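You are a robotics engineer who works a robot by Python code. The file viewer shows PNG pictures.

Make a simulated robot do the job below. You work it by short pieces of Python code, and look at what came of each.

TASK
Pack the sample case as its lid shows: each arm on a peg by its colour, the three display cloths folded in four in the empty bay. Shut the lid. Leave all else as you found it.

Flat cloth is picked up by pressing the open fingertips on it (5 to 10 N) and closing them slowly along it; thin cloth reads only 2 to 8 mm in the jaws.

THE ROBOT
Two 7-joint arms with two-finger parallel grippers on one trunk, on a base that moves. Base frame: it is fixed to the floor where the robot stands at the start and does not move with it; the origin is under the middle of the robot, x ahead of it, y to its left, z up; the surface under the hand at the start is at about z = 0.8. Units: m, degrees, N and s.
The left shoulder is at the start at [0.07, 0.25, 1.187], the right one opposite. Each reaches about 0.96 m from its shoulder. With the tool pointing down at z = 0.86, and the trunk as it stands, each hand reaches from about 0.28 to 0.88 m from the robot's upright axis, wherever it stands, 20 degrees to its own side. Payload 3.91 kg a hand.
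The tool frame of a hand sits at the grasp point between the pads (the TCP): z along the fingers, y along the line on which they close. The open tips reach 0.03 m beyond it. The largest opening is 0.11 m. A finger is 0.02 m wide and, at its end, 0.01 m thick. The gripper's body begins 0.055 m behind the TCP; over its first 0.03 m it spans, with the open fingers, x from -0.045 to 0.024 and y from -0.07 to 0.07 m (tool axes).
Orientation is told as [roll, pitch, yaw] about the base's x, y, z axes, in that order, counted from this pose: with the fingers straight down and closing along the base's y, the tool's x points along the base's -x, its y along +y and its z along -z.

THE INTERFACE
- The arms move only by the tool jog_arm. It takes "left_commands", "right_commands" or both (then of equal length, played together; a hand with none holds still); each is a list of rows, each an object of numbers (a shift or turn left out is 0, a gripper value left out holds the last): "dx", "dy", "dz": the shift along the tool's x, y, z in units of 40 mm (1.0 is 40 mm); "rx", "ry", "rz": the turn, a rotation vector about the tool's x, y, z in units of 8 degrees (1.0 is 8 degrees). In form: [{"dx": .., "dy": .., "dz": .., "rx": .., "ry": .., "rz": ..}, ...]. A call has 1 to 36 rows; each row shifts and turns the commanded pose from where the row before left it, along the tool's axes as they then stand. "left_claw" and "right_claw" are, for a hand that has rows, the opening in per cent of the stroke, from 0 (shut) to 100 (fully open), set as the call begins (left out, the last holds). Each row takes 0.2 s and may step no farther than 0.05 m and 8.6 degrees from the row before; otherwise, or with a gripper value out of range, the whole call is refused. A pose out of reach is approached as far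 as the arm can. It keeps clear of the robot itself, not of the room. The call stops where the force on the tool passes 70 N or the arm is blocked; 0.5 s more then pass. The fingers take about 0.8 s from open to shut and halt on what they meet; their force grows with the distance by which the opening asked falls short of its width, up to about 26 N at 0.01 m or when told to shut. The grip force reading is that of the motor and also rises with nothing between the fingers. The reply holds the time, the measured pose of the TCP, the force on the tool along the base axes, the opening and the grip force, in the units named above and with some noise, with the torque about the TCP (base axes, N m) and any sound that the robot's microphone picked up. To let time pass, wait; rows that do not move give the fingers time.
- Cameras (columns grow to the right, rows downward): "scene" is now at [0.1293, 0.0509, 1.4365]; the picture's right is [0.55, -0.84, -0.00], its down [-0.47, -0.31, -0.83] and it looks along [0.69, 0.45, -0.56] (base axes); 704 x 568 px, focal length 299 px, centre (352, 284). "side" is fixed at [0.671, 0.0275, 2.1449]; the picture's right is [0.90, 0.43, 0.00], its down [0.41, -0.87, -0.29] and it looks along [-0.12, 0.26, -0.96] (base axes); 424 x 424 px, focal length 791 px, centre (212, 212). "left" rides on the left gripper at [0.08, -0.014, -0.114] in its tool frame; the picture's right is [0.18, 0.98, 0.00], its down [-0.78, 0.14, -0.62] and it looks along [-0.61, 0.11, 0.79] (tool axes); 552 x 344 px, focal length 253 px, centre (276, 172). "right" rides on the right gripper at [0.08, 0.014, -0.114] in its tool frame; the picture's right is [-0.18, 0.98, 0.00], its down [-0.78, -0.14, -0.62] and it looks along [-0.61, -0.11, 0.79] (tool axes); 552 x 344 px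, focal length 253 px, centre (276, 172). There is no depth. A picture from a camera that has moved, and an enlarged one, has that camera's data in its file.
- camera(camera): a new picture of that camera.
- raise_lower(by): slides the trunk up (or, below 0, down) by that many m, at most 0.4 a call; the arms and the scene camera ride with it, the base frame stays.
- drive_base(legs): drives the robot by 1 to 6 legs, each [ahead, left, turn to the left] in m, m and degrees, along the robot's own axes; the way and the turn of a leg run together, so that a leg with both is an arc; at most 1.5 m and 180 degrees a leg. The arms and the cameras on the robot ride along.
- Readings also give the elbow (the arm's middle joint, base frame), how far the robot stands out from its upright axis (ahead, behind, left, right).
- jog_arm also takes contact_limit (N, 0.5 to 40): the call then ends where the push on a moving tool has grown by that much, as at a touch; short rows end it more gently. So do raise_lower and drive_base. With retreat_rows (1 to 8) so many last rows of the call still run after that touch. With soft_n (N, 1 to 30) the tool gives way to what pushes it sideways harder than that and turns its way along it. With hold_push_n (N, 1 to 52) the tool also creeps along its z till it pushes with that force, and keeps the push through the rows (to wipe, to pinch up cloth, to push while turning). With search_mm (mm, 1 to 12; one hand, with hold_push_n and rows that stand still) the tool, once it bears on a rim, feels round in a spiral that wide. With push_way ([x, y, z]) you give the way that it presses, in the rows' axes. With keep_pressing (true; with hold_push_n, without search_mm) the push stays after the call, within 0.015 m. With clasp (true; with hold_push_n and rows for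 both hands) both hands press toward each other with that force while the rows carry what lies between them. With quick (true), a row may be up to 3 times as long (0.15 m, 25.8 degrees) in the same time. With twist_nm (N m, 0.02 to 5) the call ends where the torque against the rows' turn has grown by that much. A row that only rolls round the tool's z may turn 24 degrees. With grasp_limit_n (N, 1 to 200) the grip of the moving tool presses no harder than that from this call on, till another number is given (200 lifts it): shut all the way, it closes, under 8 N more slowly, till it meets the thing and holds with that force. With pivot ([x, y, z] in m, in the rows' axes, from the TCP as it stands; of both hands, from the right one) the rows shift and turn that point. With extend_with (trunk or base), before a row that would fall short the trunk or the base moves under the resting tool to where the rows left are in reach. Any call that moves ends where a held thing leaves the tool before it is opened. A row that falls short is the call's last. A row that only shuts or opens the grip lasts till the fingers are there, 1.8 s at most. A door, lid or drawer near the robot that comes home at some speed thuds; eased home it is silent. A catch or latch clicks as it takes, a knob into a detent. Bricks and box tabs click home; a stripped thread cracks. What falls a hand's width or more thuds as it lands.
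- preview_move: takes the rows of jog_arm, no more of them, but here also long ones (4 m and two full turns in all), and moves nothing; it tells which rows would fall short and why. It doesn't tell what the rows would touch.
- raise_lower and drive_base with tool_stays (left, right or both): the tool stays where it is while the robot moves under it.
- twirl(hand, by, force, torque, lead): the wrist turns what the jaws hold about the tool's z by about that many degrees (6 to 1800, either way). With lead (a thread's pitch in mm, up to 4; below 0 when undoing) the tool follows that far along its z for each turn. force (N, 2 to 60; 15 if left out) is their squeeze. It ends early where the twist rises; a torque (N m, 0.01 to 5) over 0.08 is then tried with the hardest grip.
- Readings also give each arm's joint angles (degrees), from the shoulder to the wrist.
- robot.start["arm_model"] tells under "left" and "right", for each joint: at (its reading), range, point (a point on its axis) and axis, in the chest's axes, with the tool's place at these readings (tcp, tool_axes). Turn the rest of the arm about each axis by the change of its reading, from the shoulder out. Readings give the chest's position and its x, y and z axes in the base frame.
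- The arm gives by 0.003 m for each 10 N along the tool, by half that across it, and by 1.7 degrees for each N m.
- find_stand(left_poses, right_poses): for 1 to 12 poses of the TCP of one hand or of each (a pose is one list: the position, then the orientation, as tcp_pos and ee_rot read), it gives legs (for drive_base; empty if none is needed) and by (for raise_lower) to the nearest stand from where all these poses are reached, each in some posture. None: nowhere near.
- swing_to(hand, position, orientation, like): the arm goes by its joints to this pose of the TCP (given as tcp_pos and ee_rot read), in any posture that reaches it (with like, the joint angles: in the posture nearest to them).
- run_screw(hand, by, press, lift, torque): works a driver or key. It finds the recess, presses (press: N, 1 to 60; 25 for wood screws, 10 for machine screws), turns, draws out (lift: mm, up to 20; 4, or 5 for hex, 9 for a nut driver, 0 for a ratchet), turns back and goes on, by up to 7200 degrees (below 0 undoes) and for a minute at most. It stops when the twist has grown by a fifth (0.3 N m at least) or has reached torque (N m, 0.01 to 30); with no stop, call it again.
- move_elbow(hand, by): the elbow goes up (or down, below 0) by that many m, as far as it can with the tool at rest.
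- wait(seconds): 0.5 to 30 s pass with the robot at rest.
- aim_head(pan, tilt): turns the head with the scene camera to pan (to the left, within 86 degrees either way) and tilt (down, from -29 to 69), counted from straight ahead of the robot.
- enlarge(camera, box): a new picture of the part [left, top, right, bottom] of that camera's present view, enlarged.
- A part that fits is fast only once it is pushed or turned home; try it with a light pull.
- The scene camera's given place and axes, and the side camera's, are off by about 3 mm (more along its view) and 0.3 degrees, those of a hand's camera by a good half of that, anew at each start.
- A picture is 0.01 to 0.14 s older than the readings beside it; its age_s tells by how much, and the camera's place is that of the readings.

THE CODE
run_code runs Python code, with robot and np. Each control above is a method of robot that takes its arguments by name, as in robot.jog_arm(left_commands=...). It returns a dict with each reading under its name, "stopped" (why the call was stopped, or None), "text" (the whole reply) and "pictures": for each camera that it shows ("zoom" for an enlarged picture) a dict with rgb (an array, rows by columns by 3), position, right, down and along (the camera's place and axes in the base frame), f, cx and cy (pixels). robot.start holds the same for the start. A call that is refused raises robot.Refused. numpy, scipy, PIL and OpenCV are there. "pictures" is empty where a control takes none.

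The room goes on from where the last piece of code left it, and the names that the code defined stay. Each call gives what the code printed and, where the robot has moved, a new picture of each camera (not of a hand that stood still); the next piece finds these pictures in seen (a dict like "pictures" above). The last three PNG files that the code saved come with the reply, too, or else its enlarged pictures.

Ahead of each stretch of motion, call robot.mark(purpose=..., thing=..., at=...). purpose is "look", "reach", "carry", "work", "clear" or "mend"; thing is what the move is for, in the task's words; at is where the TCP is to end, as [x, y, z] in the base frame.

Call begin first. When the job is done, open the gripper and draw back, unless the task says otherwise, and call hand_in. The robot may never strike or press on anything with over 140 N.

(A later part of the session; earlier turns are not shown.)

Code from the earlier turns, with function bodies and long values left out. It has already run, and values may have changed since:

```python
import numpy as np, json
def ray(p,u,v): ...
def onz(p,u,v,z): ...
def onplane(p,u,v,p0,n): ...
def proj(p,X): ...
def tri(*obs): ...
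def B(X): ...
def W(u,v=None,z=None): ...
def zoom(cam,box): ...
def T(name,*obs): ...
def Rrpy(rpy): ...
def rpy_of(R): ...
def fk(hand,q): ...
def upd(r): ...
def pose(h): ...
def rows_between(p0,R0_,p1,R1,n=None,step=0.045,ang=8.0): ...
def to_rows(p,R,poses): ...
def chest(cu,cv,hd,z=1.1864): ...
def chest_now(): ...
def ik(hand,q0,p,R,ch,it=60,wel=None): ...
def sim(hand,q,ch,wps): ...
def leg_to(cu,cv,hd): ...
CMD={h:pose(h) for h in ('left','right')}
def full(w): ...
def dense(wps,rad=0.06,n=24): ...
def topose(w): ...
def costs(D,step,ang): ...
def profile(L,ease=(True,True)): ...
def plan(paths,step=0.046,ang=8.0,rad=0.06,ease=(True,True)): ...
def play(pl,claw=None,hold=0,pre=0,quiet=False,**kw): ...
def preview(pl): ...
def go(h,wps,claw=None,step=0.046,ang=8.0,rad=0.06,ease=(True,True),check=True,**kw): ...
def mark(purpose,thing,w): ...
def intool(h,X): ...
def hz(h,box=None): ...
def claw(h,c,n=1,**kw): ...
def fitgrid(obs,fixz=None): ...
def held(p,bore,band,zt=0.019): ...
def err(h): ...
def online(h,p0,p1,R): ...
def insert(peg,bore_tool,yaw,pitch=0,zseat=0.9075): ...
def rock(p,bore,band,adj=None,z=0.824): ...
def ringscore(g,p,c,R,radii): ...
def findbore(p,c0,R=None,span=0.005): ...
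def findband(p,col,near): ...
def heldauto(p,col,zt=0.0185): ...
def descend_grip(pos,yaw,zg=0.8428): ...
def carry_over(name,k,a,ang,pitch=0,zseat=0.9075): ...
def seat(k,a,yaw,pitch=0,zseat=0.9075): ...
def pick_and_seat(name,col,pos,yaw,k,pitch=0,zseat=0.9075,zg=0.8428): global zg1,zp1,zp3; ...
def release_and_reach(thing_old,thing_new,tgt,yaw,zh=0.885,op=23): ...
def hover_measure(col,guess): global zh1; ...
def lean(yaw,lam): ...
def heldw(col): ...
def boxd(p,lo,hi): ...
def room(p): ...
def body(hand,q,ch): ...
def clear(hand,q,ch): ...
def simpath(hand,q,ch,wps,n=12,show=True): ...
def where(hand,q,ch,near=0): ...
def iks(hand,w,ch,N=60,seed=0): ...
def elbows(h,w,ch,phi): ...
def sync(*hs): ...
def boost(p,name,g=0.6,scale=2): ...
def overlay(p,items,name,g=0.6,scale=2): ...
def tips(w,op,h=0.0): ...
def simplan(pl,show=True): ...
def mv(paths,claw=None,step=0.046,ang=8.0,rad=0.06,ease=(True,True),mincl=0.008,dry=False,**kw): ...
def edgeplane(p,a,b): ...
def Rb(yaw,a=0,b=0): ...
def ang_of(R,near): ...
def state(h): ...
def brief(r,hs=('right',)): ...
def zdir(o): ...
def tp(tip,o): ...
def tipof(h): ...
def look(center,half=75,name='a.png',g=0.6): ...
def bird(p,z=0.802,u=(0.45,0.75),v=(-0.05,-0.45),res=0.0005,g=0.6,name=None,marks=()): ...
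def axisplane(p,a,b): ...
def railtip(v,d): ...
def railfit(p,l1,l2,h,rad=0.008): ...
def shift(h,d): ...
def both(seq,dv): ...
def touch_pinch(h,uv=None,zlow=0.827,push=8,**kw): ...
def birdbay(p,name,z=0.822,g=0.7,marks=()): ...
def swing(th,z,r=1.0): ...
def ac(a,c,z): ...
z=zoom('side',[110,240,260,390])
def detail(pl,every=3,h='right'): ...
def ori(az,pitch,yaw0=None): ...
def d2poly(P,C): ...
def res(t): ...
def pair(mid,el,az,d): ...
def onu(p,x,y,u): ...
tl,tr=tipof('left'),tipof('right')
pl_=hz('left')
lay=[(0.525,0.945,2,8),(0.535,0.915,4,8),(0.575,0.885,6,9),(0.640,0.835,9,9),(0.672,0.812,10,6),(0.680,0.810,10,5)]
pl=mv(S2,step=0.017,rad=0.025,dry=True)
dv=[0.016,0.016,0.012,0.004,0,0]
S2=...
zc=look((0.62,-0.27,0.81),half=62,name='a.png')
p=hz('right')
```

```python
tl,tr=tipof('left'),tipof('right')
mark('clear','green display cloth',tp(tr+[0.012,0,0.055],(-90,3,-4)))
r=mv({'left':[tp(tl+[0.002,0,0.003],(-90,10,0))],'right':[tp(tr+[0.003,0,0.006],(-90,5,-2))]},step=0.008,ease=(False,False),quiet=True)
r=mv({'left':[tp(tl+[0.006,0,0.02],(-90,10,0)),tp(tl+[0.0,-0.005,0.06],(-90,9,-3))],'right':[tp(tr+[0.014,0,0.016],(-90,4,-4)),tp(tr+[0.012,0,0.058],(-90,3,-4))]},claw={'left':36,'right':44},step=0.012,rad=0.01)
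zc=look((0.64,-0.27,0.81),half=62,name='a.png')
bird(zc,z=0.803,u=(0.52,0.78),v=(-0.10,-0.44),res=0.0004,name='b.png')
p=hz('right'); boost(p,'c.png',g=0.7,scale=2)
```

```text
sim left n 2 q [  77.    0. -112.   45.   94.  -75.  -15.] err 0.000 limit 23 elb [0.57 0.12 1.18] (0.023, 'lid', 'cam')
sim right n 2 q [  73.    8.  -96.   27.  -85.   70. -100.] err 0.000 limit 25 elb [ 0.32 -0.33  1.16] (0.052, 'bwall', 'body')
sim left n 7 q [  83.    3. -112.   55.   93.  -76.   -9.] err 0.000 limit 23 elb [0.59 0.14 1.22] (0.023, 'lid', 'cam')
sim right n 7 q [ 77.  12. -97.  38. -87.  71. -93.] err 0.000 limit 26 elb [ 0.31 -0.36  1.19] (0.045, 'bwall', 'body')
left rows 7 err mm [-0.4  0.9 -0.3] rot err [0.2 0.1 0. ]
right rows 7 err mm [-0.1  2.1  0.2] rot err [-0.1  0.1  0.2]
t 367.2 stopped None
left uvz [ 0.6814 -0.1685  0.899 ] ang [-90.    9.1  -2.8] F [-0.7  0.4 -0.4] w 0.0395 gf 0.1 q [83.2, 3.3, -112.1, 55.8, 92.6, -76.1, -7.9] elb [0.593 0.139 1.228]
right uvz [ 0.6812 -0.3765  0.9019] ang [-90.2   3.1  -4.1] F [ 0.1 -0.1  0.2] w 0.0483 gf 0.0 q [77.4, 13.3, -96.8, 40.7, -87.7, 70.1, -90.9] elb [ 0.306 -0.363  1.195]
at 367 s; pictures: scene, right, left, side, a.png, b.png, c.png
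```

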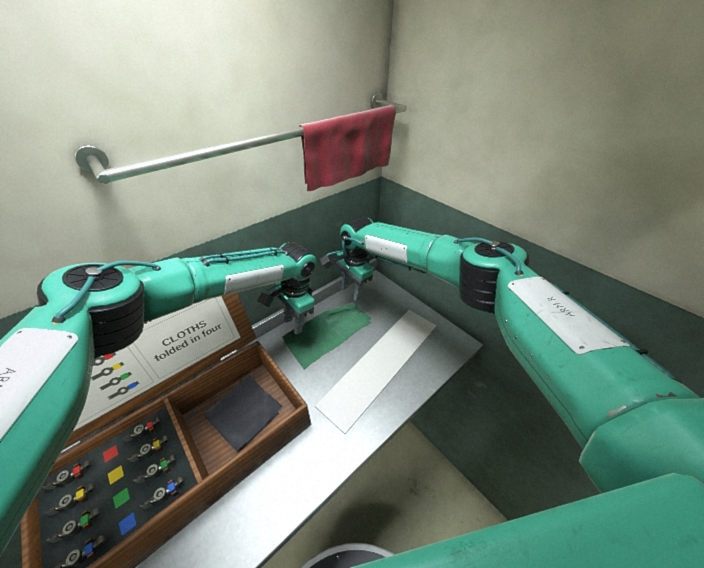

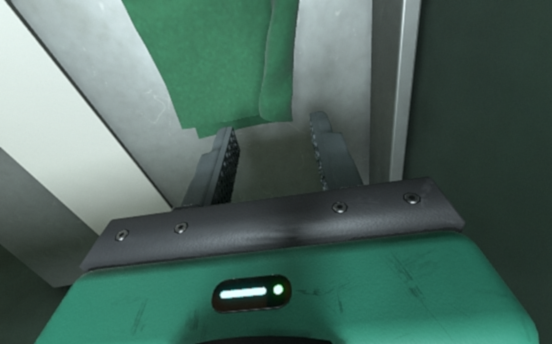

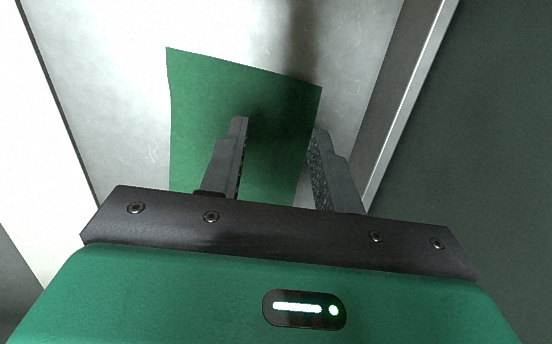

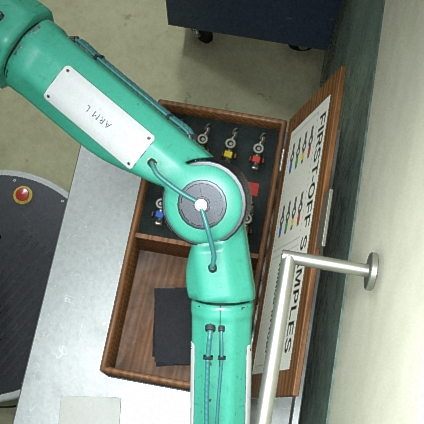

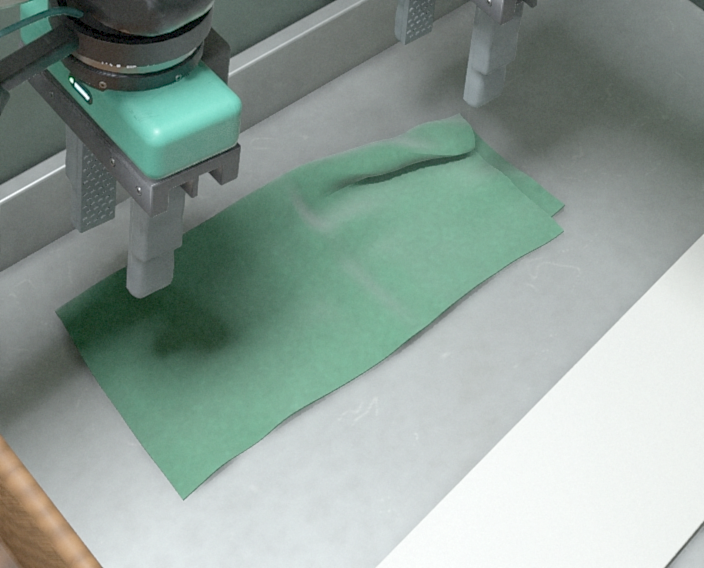

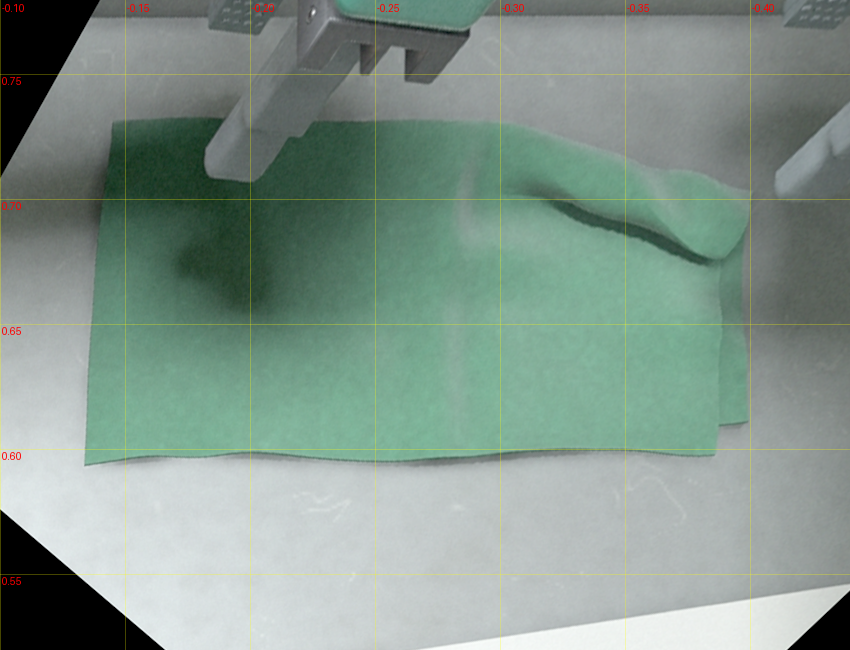

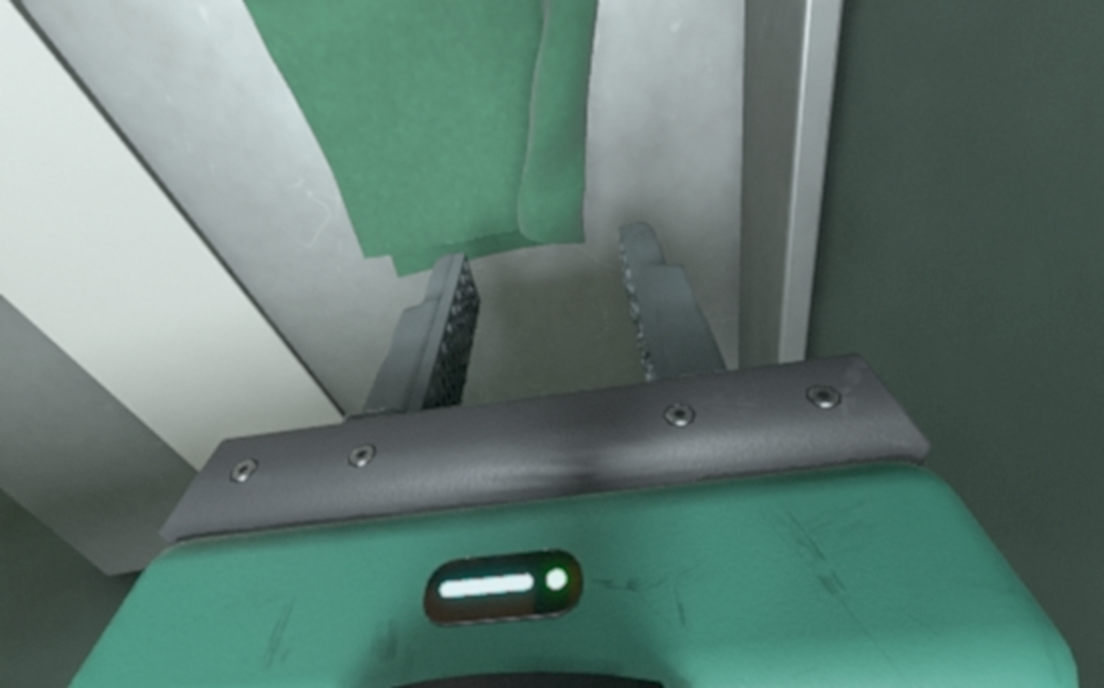

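```python
T('hemcorner',(p,523/2,235/2),(zc,474,150)); T('foldend',(p,583/2,241/2),(zc,461,114))
T('c_up',(p,364/2,257/2),(zc,563,232)); T('c_low',(p,399/2,276/2),(zc,564,207))
oRr=(-90,0,-18)
S={'left':[tp((0.668,-0.162,0.850),(-90,6,0)),tp((0.655,-0.160,0.816),(-90,4,0))],'right':[tp((0.645,-0.372,0.850),(-90,1,-12)),tp((0.640,-0.372,0.8105),oRr)]}
pl=mv(S,step=0.014,dry=True);detail(pl,2)
c0=dict(CMD)
CMD['right']=topose(full(S['right'][-1]));CMD['left']=topose(full(S['left'][-1]))
pl2=plan({'right':[tp((0.738,-0.378,0.8095),(-90,0,-22))]},step=0.012)
CMD.update(c0)
pl3={'right':np.r_[pl['right'],pl2['right']],'left':np.r_[pl['left'],np.repeat(pl['left'][-1:],len(pl2['right']),0)]}
detail(pl3,2);print(preview(pl3))
```

```text
hemcorner [ 0.7499 -0.2037  0.8062] [ 0.6737 -0.3874  0.8062] [0.0013 0.0013]
foldend [ 0.7769 -0.2068  0.8079] [ 0.699  -0.3971  0.8079] [0.0007 0.0007]
c_up [ 0.6775 -0.2214  0.801 ] [ 0.5992 -0.3861  0.801 ] [0.0001 0.0001]
c_low [ 0.6926 -0.2301  0.8018] [ 0.6115 -0.3984  0.8018] [0.0001 0.0001]
sim left n 8 q [  78.    6. -112.   59.   91.  -68.   -7.] err 0.000 limit 26 elb [0.6  0.15 1.2 ] (0.04, 'lid', 'fore')
sim right n 8 q [  73.   26. -101.   64. -102.   49.  -75.] err 0.000 limit 37 elb [ 0.24 -0.43  1.17] (0.053, 'bwall', 'body')
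0 [ 0.676 -0.378  0.899] [-90.   3.  -5.] [ 77.  14. -97.  42. -88.  69. -91.] arms 0.035 fore cam {}
2 [ 0.655 -0.375  0.886] [-90.   2.  -9.] [ 77.  20. -99.  54. -92.  63. -84.] arms 0.038 wrist cam {}
4 [ 0.638 -0.373  0.866] [-90.   1. -14.] [  75.   25. -100.   62.  -97.   56.  -78.] arms 0.045 wrist cam {}
6 [ 0.632 -0.372  0.844] [-90.   0. -17.] [  73.   26. -101.   64. -101.   50.  -75.] arms 0.050 wrist cam {}
7 [ 0.631 -0.372  0.839] [-90.   0. -18.] [  73.   26. -101.   64. -102.   49.  -75.] arms 0.051 wrist cam {}
0 [ 0.676 -0.378  0.899] [-90.   3.  -5.] [ 77.  14. -97.  42. -88.  69. -91.] arms 0.035 fore cam {}
2 [ 0.655 -0.375  0.886] [-90.   2.  -9.] [ 77.  20. -99.  54. -92.  63. -84.] arms 0.038 wrist cam {}
4 [ 0.638 -0.373  0.866] [-90.   1. -14.] [  75.   25. -100.   62.  -97.   56.  -78.] arms 0.045 wrist cam {}
6 [ 0.632 -0.372  0.844] [-90.   0. -17.] [  73.   26. -101.   64. -101.   50.  -75.] arms 0.050 wrist cam {}
8 [ 0.636 -0.372  0.839] [-90.  -0. -18.] [  73.   25. -101.   63. -101.   49.  -76.] arms 0.050 wrist cam {}
10 [ 0.657 -0.374  0.839] [-90.  -0. -19.] [  72.   23. -100.   57. -100.   48.  -79.] arms 0.045 wrist cam {}
12 [ 0.68  -0.375  0.838] [-90.  -0. -20.] [ 72.  19. -99.  51. -98.  48. -83.] arms 0.044 wrist cam {}
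14 [ 0.703 -0.377  0.838] [-90.  -0. -21.] [ 71.  15. -97.  43. -95.  48. -88.] arms 0.046 wrist cam {}
16 [ 0.723 -0.378  0.837] [-90.  -0. -22.] [ 70.  10. -95.  35. -93.  47. -93.] arms 0.051 wrist cam {'bwall': (0.028, 'body')}
17 [ 0.727 -0.378  0.837] [-90.   0. -22.] [ 70.   9. -95.  33. -93.  47. -94.] arms 0.052 wrist cam {'bwall': (0.024, 'body')}
every row is in reach
at 367 s; pictures: scene, side
```

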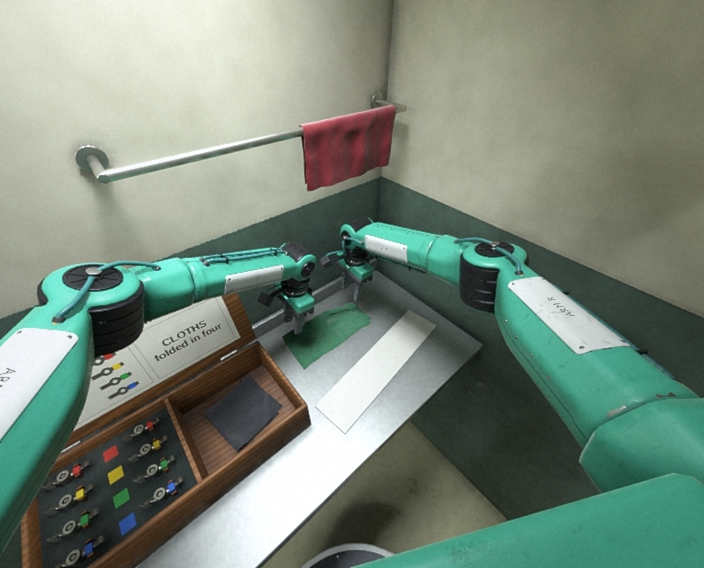

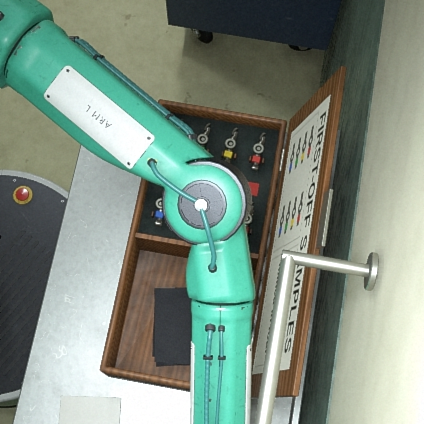

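```python
S={'left':[tp((0.668,-0.162,0.850),(-90,6,0)),tp((0.655,-0.160,0.811),(-90,3,0))],'right':[tp((0.652,-0.374,0.850),(-90,1,-8)),tp((0.648,-0.374,0.8085),(-90,0,-11))]}
mark('mend','green display cloth',S['right'][-1])
r=mv(S,claw={'right':0},step=0.014)
r=go('left',[tp((0.655,-0.160,0.797),(-90,3,0))],step=0.003,rad=0.002,contact_limit=3,check=False,ease=(False,False),quiet=True);print('touch',tipof('left'),r['stopped'],r['left_wrist_force'])
print(tipof('right'),r['right_wrist_force'])
zc=look((0.64,-0.27,0.81),half=62,name='a.png')
p=hz('right'); boost(p,'c.png',g=0.7,scale=2)
```

```text
sim left n 8 q [  78.    6. -112.   59.   91.  -67.   -7.] err 0.000 limit 26 elb [0.6  0.16 1.19] (0.038, 'lid', 'fore')
sim right n 8 q [  73.   21. -100.   55.  -96.   57.  -81.] err 0.000 limit 37 elb [ 0.26 -0.4   1.17] (0.052, 'bwall', 'body')
left rows 8 err mm [-0.4  0.4 -0.5] rot err [0.1 0.6 0.2]
right rows 8 err mm [ 0.5  2.  -0.1] rot err [-0.   0.4  0.3]
t 369.8 stopped None
left uvz [ 0.6546 -0.1612  0.8405] ang [-90.2   3.6   0.1] F [-0.6  0.7 -0.4] w 0.0395 gf 0.1 q [78.6, 6.0, -112.5, 59.6, 91.3, -67.3, -6.0] elb [0.596 0.159 1.195]
right uvz [ 0.6427 -0.372   0.8378] ang [-90.2   0.4 -11. ] F [0.4 0.2 0.6] w 0.0 gf 17.6 q [73.9, 21.4, -101.6, 56.2, -95.0, 56.1, -80.3] elb [ 0.263 -0.401  1.173]
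touch [ 0.6547 -0.1599  0.798 ] stopped in row 5 (left hand): the force on the tool changed by as much as was asked; the commanded pose now lies on the row's line, as far along as the tool got [-0.9, 0.4, 0.6]
[ 0.6485 -0.3716  0.8083] [0.2, 0.3, 0.6]
at 372 s; pictures: scene, right, left, side, a.png, c.png
```

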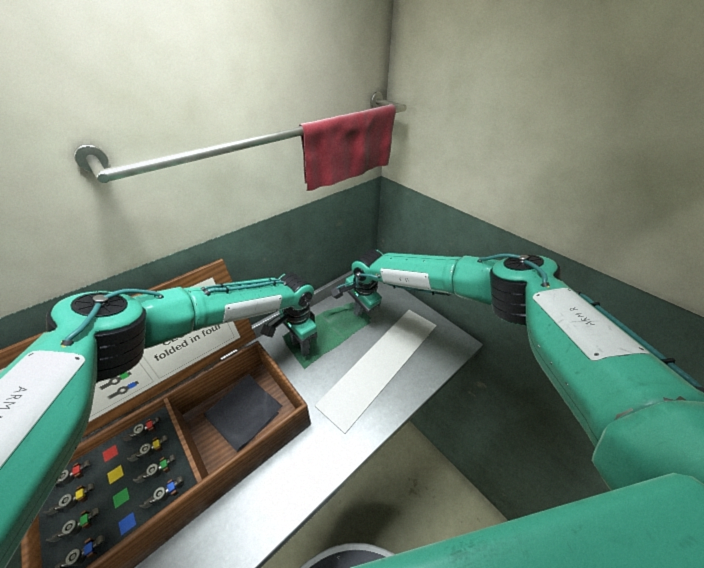

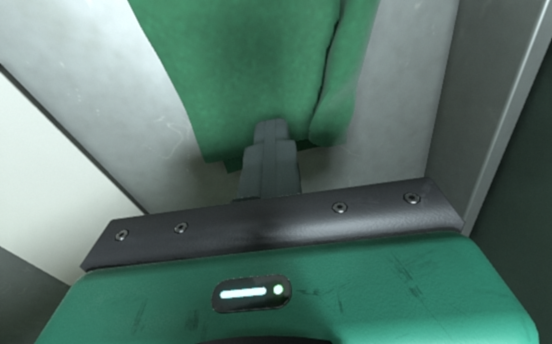

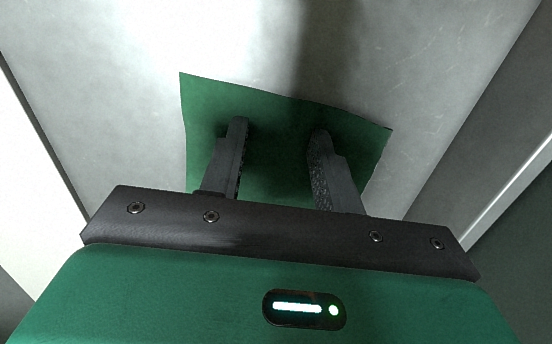

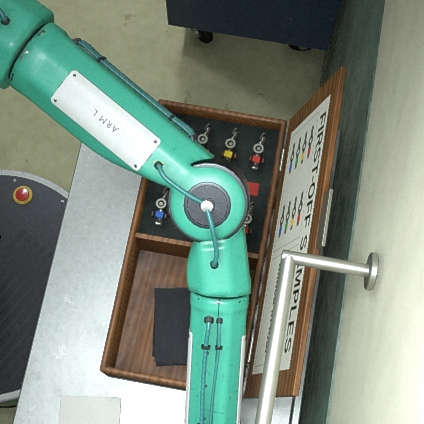

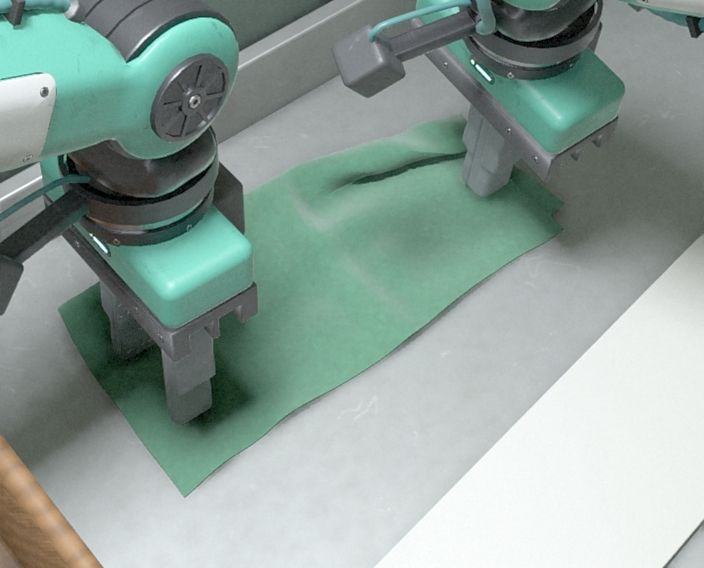

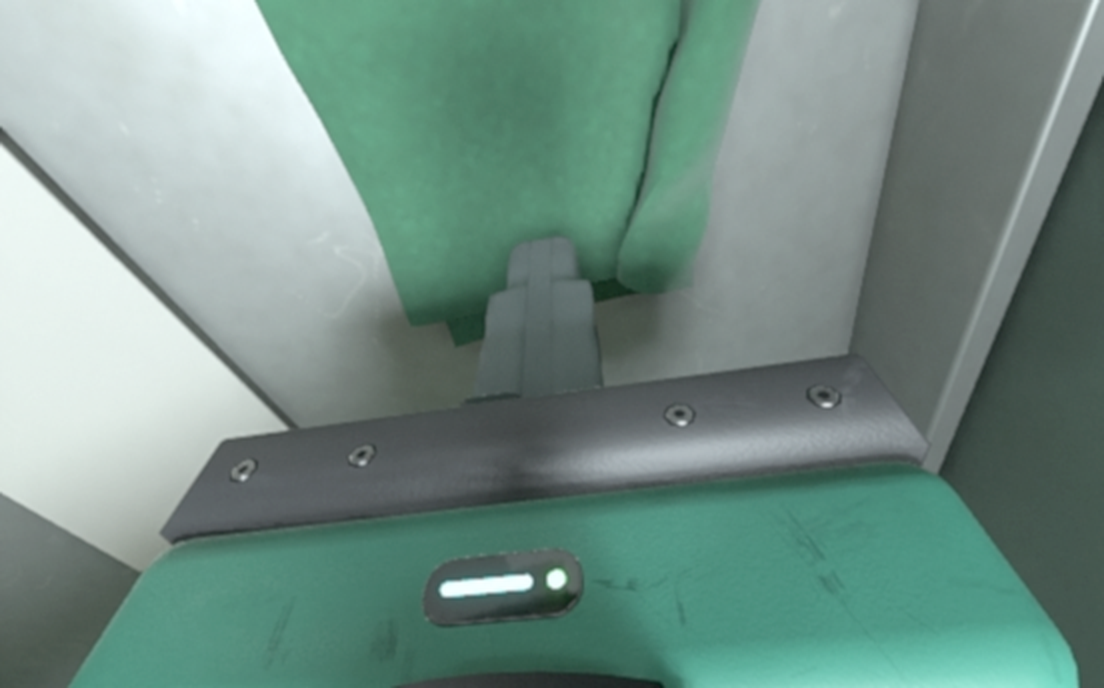

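```python
sync('left')
r=go('left',[tp((0.6547,-0.1599,0.7968),tuple(state('left')[3:]))],step=0.003,check=False,ease=(False,False),quiet=True)
mark('mend','green display cloth',tp((0.735,-0.39,0.808),(-90,0,-18)))
r=go('right',[tp((0.660,-0.377,0.8062),(-90,0,-11)),tp((0.700,-0.384,0.8065),(-90,0,-14)),tp((0.735,-0.388,0.8085),(-90,0,-18))],step=0.01,rad=0.01)
print(tipof('right'),r['left_wrist_force'])
zc=look((0.66,-0.30,0.81),half=55,name='a.png')
p=hz('right'); boost(p,'c.png',g=0.7,scale=2)
```

```text
right rows 11 err mm [ 0.2  1.6 -0.2] rot err [0.1 0.4 0.2]
t 375.3 stopped None
right uvz [ 0.7259 -0.3864  0.8368] ang [-90.2   0.5 -17.9] F [ 0.3 -0.2  0.9] w 0.0 gf 18.7 q [71.0, 6.7, -95.0, 26.2, -88.7, 52.1, -99.3] elb [ 0.323 -0.319  1.15 ]
[ 0.7351 -0.3861  0.8083] [-0.3, 0.2, 2.0]
at 375 s; pictures: scene, right, side, a.png, c.png
```

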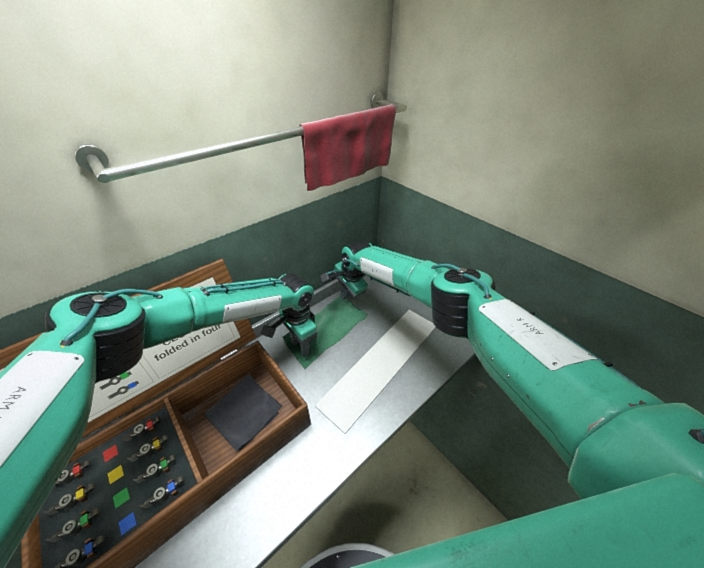

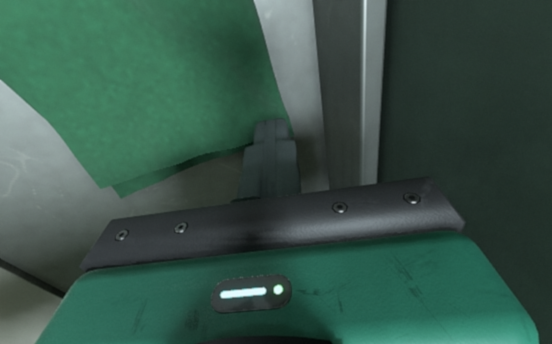

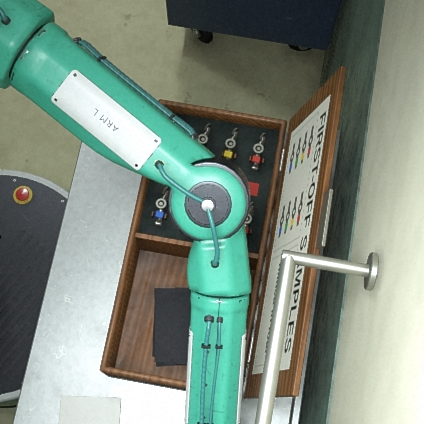

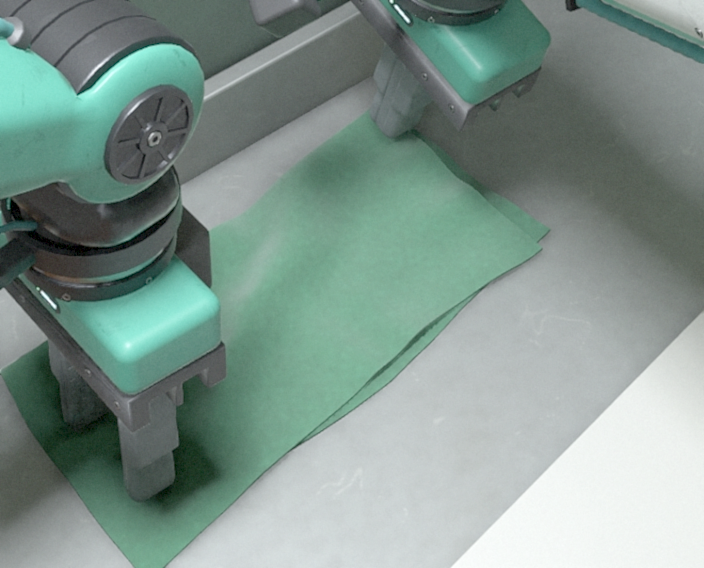

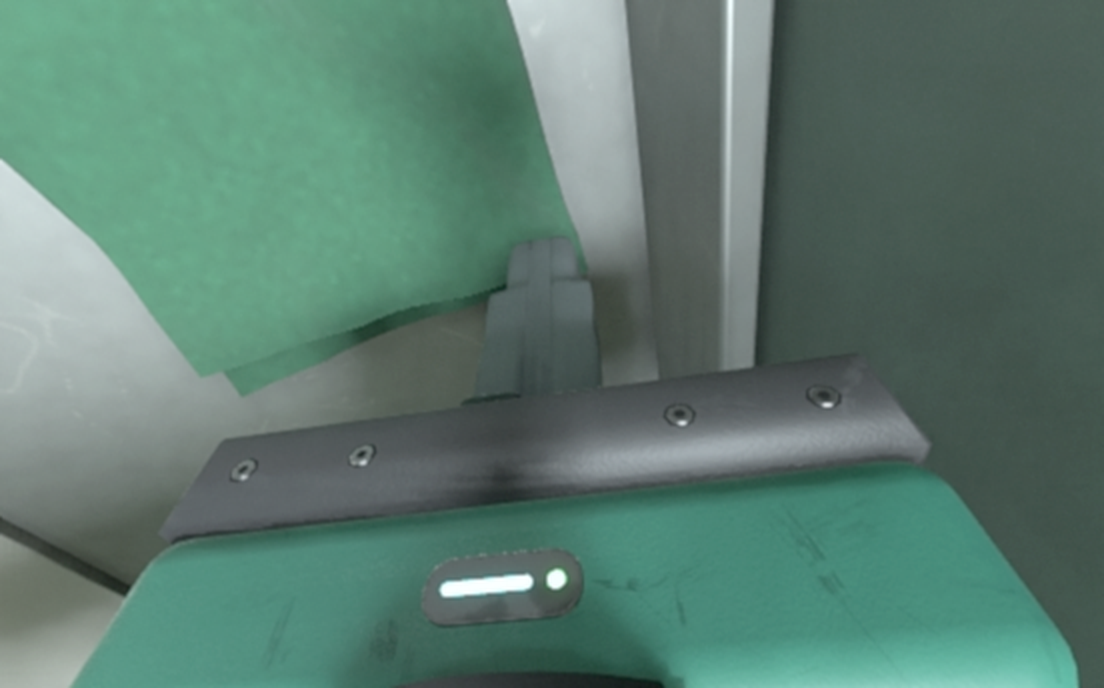

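```python
sync('left','right')
S={'left':[tp((0.654,-0.160,0.835),(-90,3,0)),tp((0.63,-0.13,0.95),(-90,0,-8)),tp((0.575,-0.11,1.14),(-90,0,-20)),tp((0.565,-0.17,1.34),(-90,0,-30)),(0.576,-0.280,1.470,-90,0,-36)],
   'right':[tp((0.733,-0.386,0.830),(-90,0,-17)),tp((0.705,-0.375,0.862),(-82,0,-10)),tp((0.68,-0.335,0.872),(-50,0,-3)),tp((0.67,-0.29,0.862),(-18,0,0)),tp((0.668,-0.272,0.848),(0,0,0))]}
pl=mv(S,step=0.04,dry=True);detail(pl,3)
mark('reach','green display cloth',S['right'][-1])
r=mv(S,step=0.04,claw={'right':0})
zc=look((0.665,-0.27,0.81),half=62,name='a.png')
bird(zc,z=0.803,u=(0.52,0.78),v=(-0.10,-0.44),res=0.0004,name='b.png')
p=hz('right'); bird(p,z=0.803,u=(0.52,0.78),v=(-0.10,-0.44),res=0.0004,name='c.png')
```

```text
sim left n 22 q [ 130.  -14.  -99.   45.   94. -101.   -8.] err 0.000 limit 9 elb [0.45 0.08 1.52] (0.04, 'lid', 'fore')
sim right n 22 q [  77.    9. -102.   50.  -91.   71. -165.] err 0.000 limit 7 elb [ 0.32 -0.34  1.19] (0.02, 'bwall', 'body')
0 [ 0.725 -0.386  0.847] [-90.   0. -17.] [ 72.   6. -95.  26. -89.  53. -99.] arms 0.065 wrist cam {'bwall': (0.02, 'body')}
3 [ 0.706 -0.377  0.882] [-83.   0. -12.] [ 76.  11. -98.  37. -90.  61. -98.] arms 0.087 motor cam {'bwall': (0.03, 'body')}
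6 [ 0.689 -0.355  0.897] [-66.   0.  -6.] [  78.   12.  -99.   43.  -90.   67. -110.] arms 0.123 motor cam {}
9 [ 0.683 -0.341  0.899] [-55.   0.  -4.] [  78.   12. -100.   45.  -90.   69. -119.] arms 0.150 motor fore {}
12 [ 0.674 -0.312  0.897] [-34.   0.  -2.] [  78.   11. -101.   48.  -90.   71. -136.] arms 0.166 motor fore {}
15 [ 0.672 -0.302  0.894] [-26.   0.  -1.] [  78.   11. -101.   49.  -90.   72. -143.] arms 0.206 body elbow {}
18 [ 0.669 -0.277  0.882] [-5.  0.  0.] [  77.    9. -102.   50.  -91.   71. -161.] arms 0.232 body elbow {}
21 [ 0.668 -0.272  0.878] [0. 0. 0.] [  77.    9. -102.   50.  -91.   71. -165.] arms 0.267 body elbow {}
sim left n 22 q [ 130.  -14.  -99.   45.   94. -101.   -8.] err 0.000 limit 9 elb [0.45 0.08 1.52] (0.04, 'lid', 'fore')
sim right n 22 q [  77.    9. -102.   50.  -91.   71. -165.] err 0.000 limit 7 elb [ 0.32 -0.34  1.19] (0.02, 'bwall', 'body')
left rows 22 err mm [ 0.   2.4 -1. ] rot err [ 0.1 -0.  -0.1]
right rows 22 err mm [ 0.4  0.2 -0.1] rot err [-0.1 -0.   0.3]
t 380.9 stopped None
left uvz [ 0.576  -0.2776  1.469 ] ang [-89.9  -0.  -35.9] F [-0.9  0.4 -0.3] w 0.0395 gf 0.1 q [129.6, -13.5, -97.9, 46.8, 93.1, -101.7, -7.2] elb [0.45  0.084 1.525]
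right uvz [ 0.6684 -0.2718  0.8779] ang [-0.3  0.1 -0. ] F [0.2 0.1 0.1] w 0.0 gf 18.4 q [77.4, 9.7, -102.1, 51.8, -91.3, 71.0, -164.4] elb [ 0.321 -0.341  1.191]
at 381 s; pictures: scene, right, left, side, a.png, b.png, c.png
```

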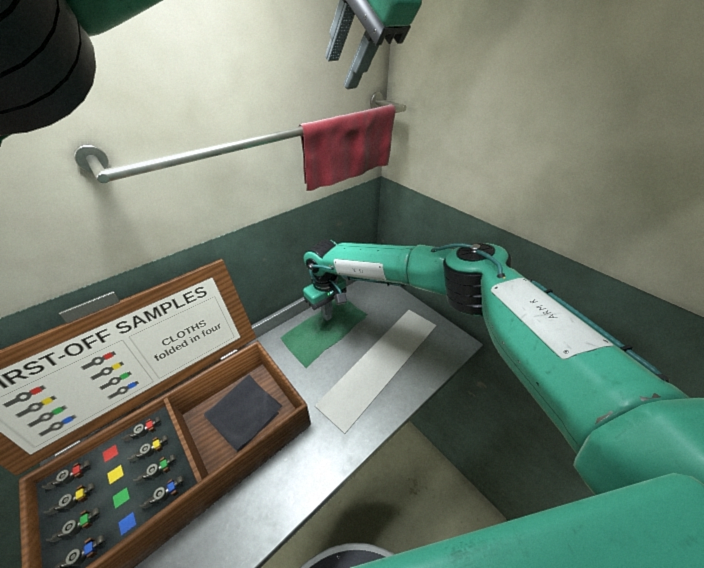

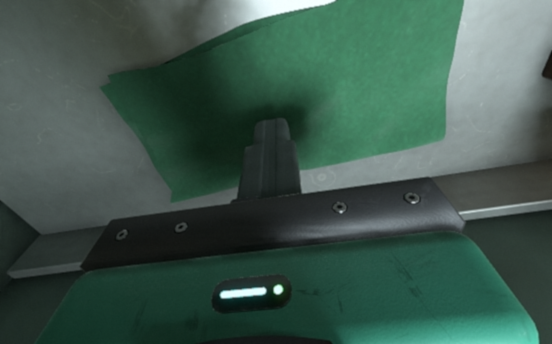

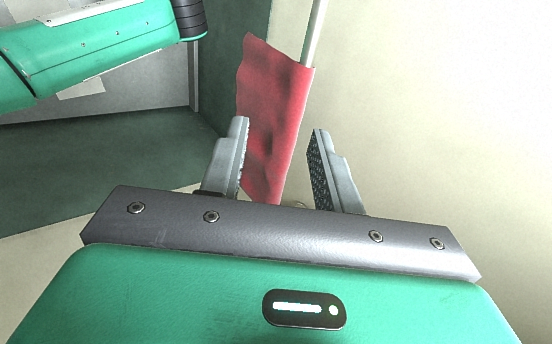

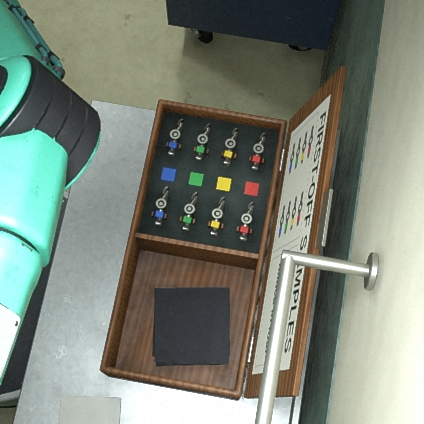

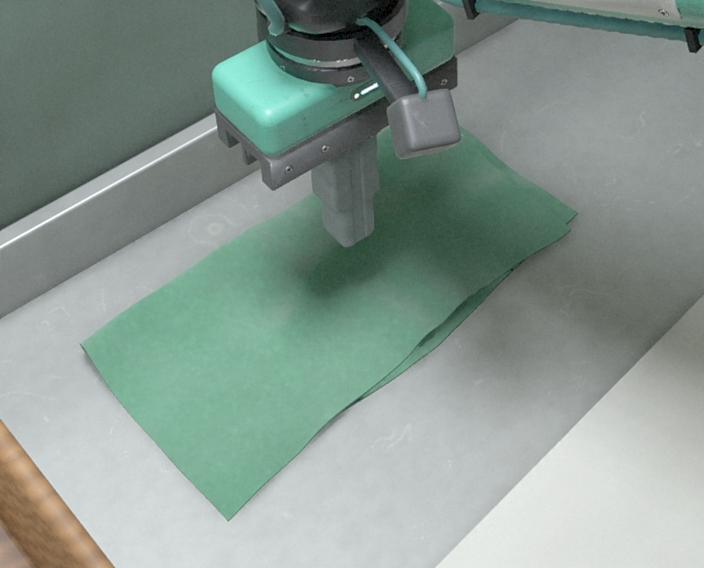

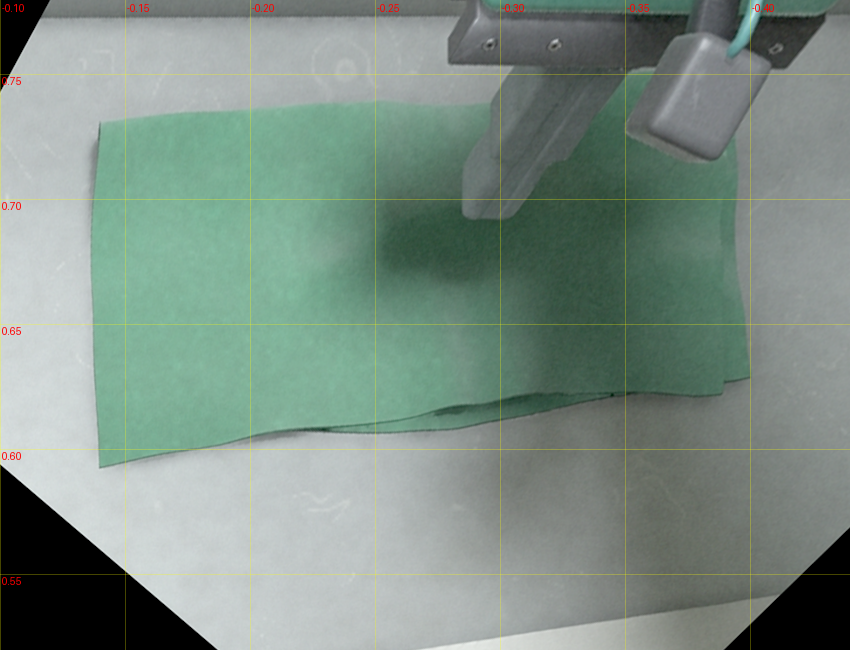

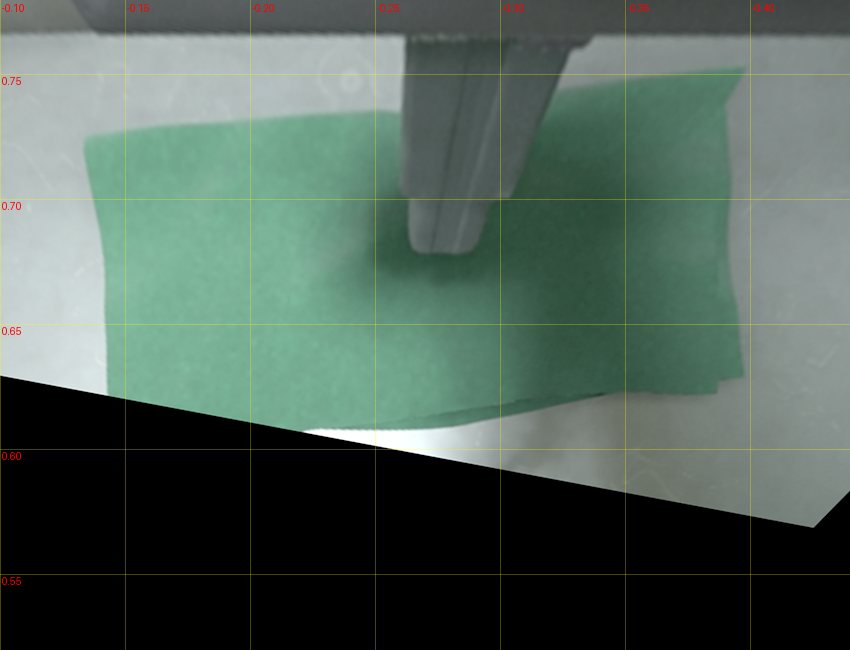

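```python
mark('reach','green display cloth',(0.675,-0.273,0.832))
r=go('right',[(0.675,-0.273,0.846,3,0,0)],claw=52,step=0.012,ease=(True,False),quiet=True)
r=touch_pinch('right',(0.675,-0.273))
p=hz('right'); boost(p,'c.png',g=0.7,scale=2)
zc=look((0.665,-0.27,0.81),half=62,name='a.png')
bird(zc,z=0.803,u=(0.52,0.78),v=(-0.10,-0.44),res=0.0004,name='b.png')
```

```text
touch [ 0.6748 -0.2752  0.8019] True
t 387.0 stopped None
right uvz [ 0.6736 -0.2755  0.8316] ang [ 2.6 -0.5 -0.5] F [-0.  -0.1  7.4] w 0.0034 gf 25.7 q [74.4, 5.8, -105.9, 43.5, -89.1, 66.3, -171.2] elb [ 0.33  -0.317  1.17 ]
at 387 s; pictures: scene, right, side, c.png, a.png, b.png
```

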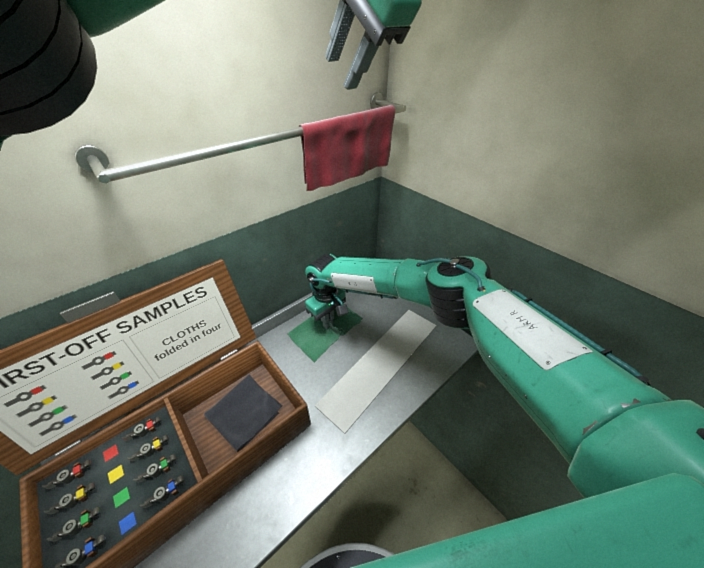

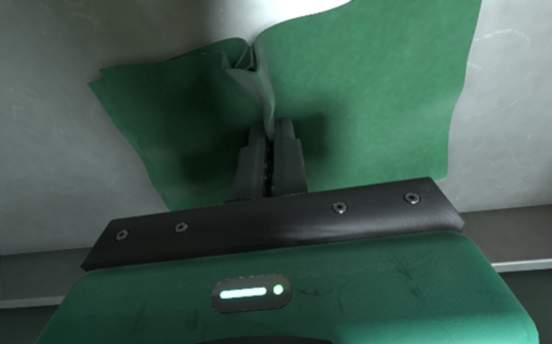

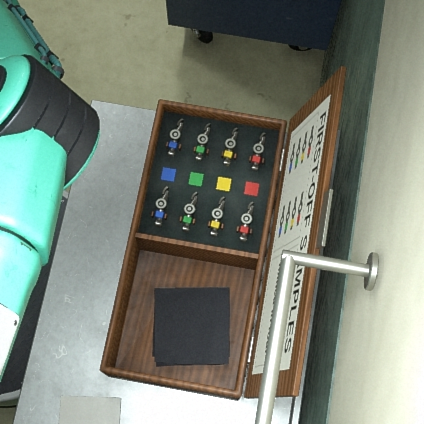

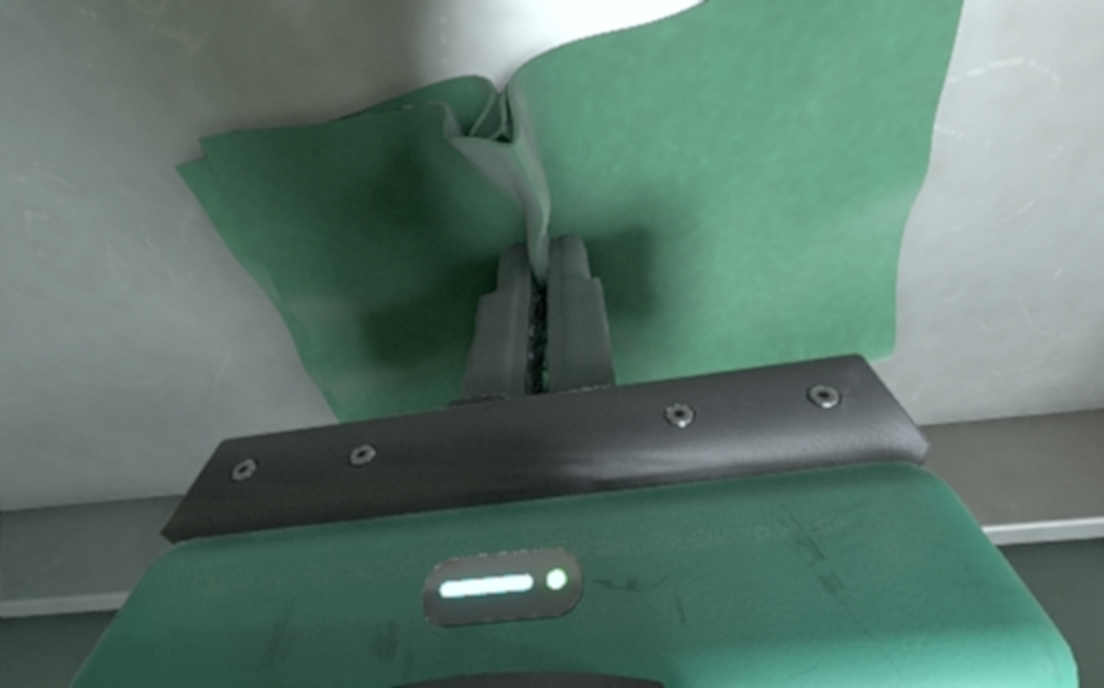

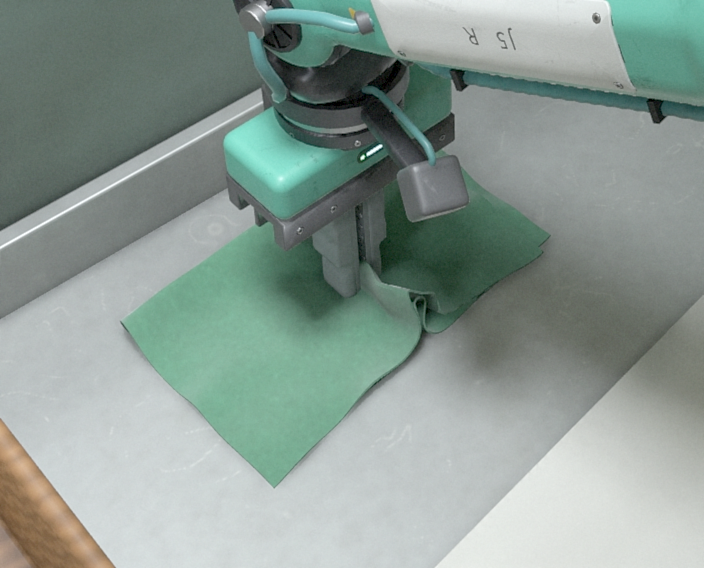

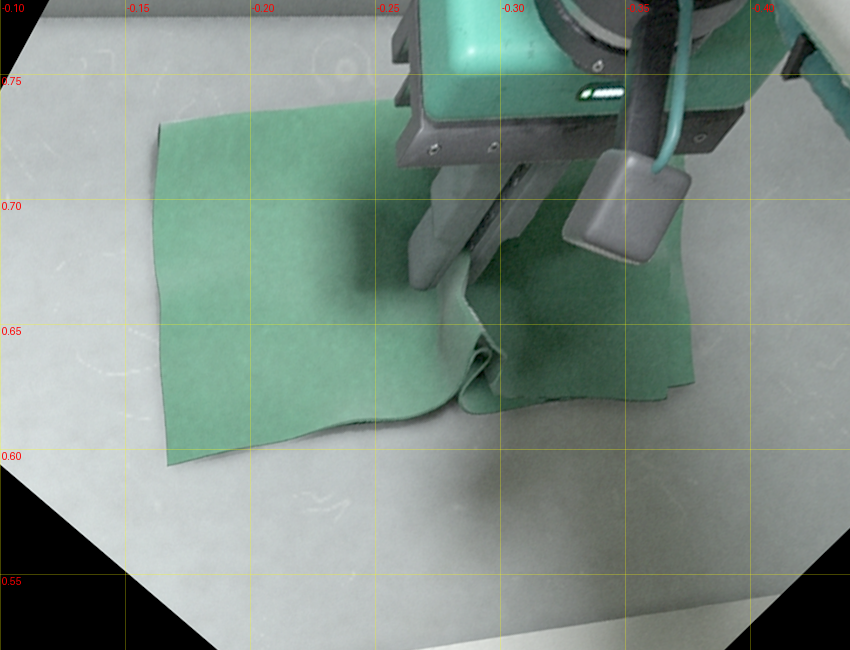

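```python
def sd(s,z,off=0.0): return (0.582-0.174*s+0.985*off,0.045+0.985*s+0.174*off,z)
path=[tp((0.670,-0.275,0.86),(0,0,0)),tp((0.655,-0.26,0.95),(0,0,0)),tp((0.61,-0.16,1.035),(3,0,0)),tp(sd(-0.060,1.035),(8,0,0)),tp(sd(-0.056,0.965),(9,-3,0))]
mark('carry','green display cloth',tp(sd(0.026,0.857),(10,-32,0)))
r=mv({'right':path},step=0.024,rad=0.05,hold=1)
zc=look(sd(-0.05,0.90),half=55,name='a.png')
p=hz('right'); boost(p,'c.png',g=0.7,scale=2)
z=zoom('side',[110,240,260,390]); boost(z,'b.png',g=0.7,scale=2)
```

```text
sim right n 22 q [  90.   -2. -105.   82.  -89.   78. -134.] err 0.000 limit 1 elb [ 0.37 -0.28  1.28] (-0.002, 'red', 'fore')
Traceback (most recent call last):
  File "code155", line 5, in <module>
    r=mv({'right':path},step=0.024,rad=0.05,hold=1)
  File "code45", line 16, in mv
    if min(c.values())<mincl or 'every row is in reach' not in t: raise RuntimeError('not moved')
                                                                  ^^^^^^^^^^^^^^^^^^^^^^^^^^^^^^^
RuntimeError: not moved
at 387 s; pictures: scene, side
```

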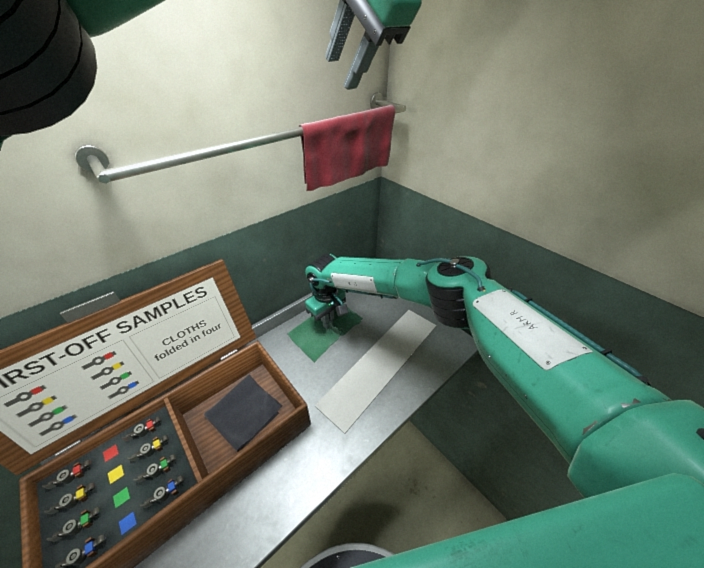

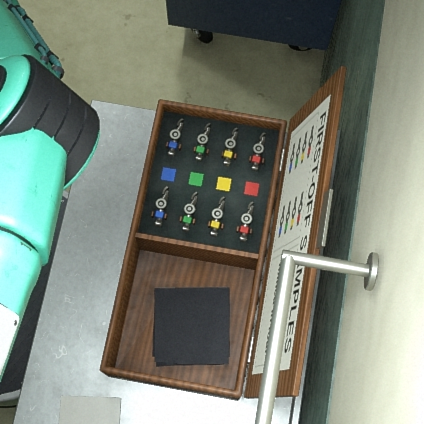

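```python
path=[tp((0.668,-0.275,0.86),(0,0,-2)),tp((0.640,-0.265,0.935),(0,0,-8)),tp((0.595,-0.17,1.035),(3,0,-5)),tp(sd(-0.060,1.035),(8,0,0)),tp(sd(-0.056,0.965),(9,-3,0))]
r=mv({'right':path},step=0.024,rad=0.05,hold=1)
zc=look(sd(-0.05,0.90),half=55,name='a.png')
p=hz('right'); boost(p,'c.png',g=0.7,scale=2)
z=zoom('side',[110,240,260,390]); boost(z,'b.png',g=0.7,scale=2)
```

```text
sim right n 22 q [  91.   -2. -105.   82.  -89.   77. -134.] err 0.000 limit 1 elb [ 0.37 -0.28  1.28] (0.034, 'red', 'fore')
right rows 23 err mm [ 0.8  0.2 -3.2] rot err [-0.3  0.4  0.1]
t 392.1 stopped None
right uvz [ 0.5926 -0.0083  0.9918] ang [ 8.9 -2.8  0.5] F [0.3 0.2 0.5] w 0.0034 gf 25.6 q [90.4, -1.6, -104.8, 82.4, -89.1, 77.9, -133.4] elb [ 0.369 -0.279  1.277]
at 393 s; pictures: scene, right, side, a.png, c.png, b.png
```

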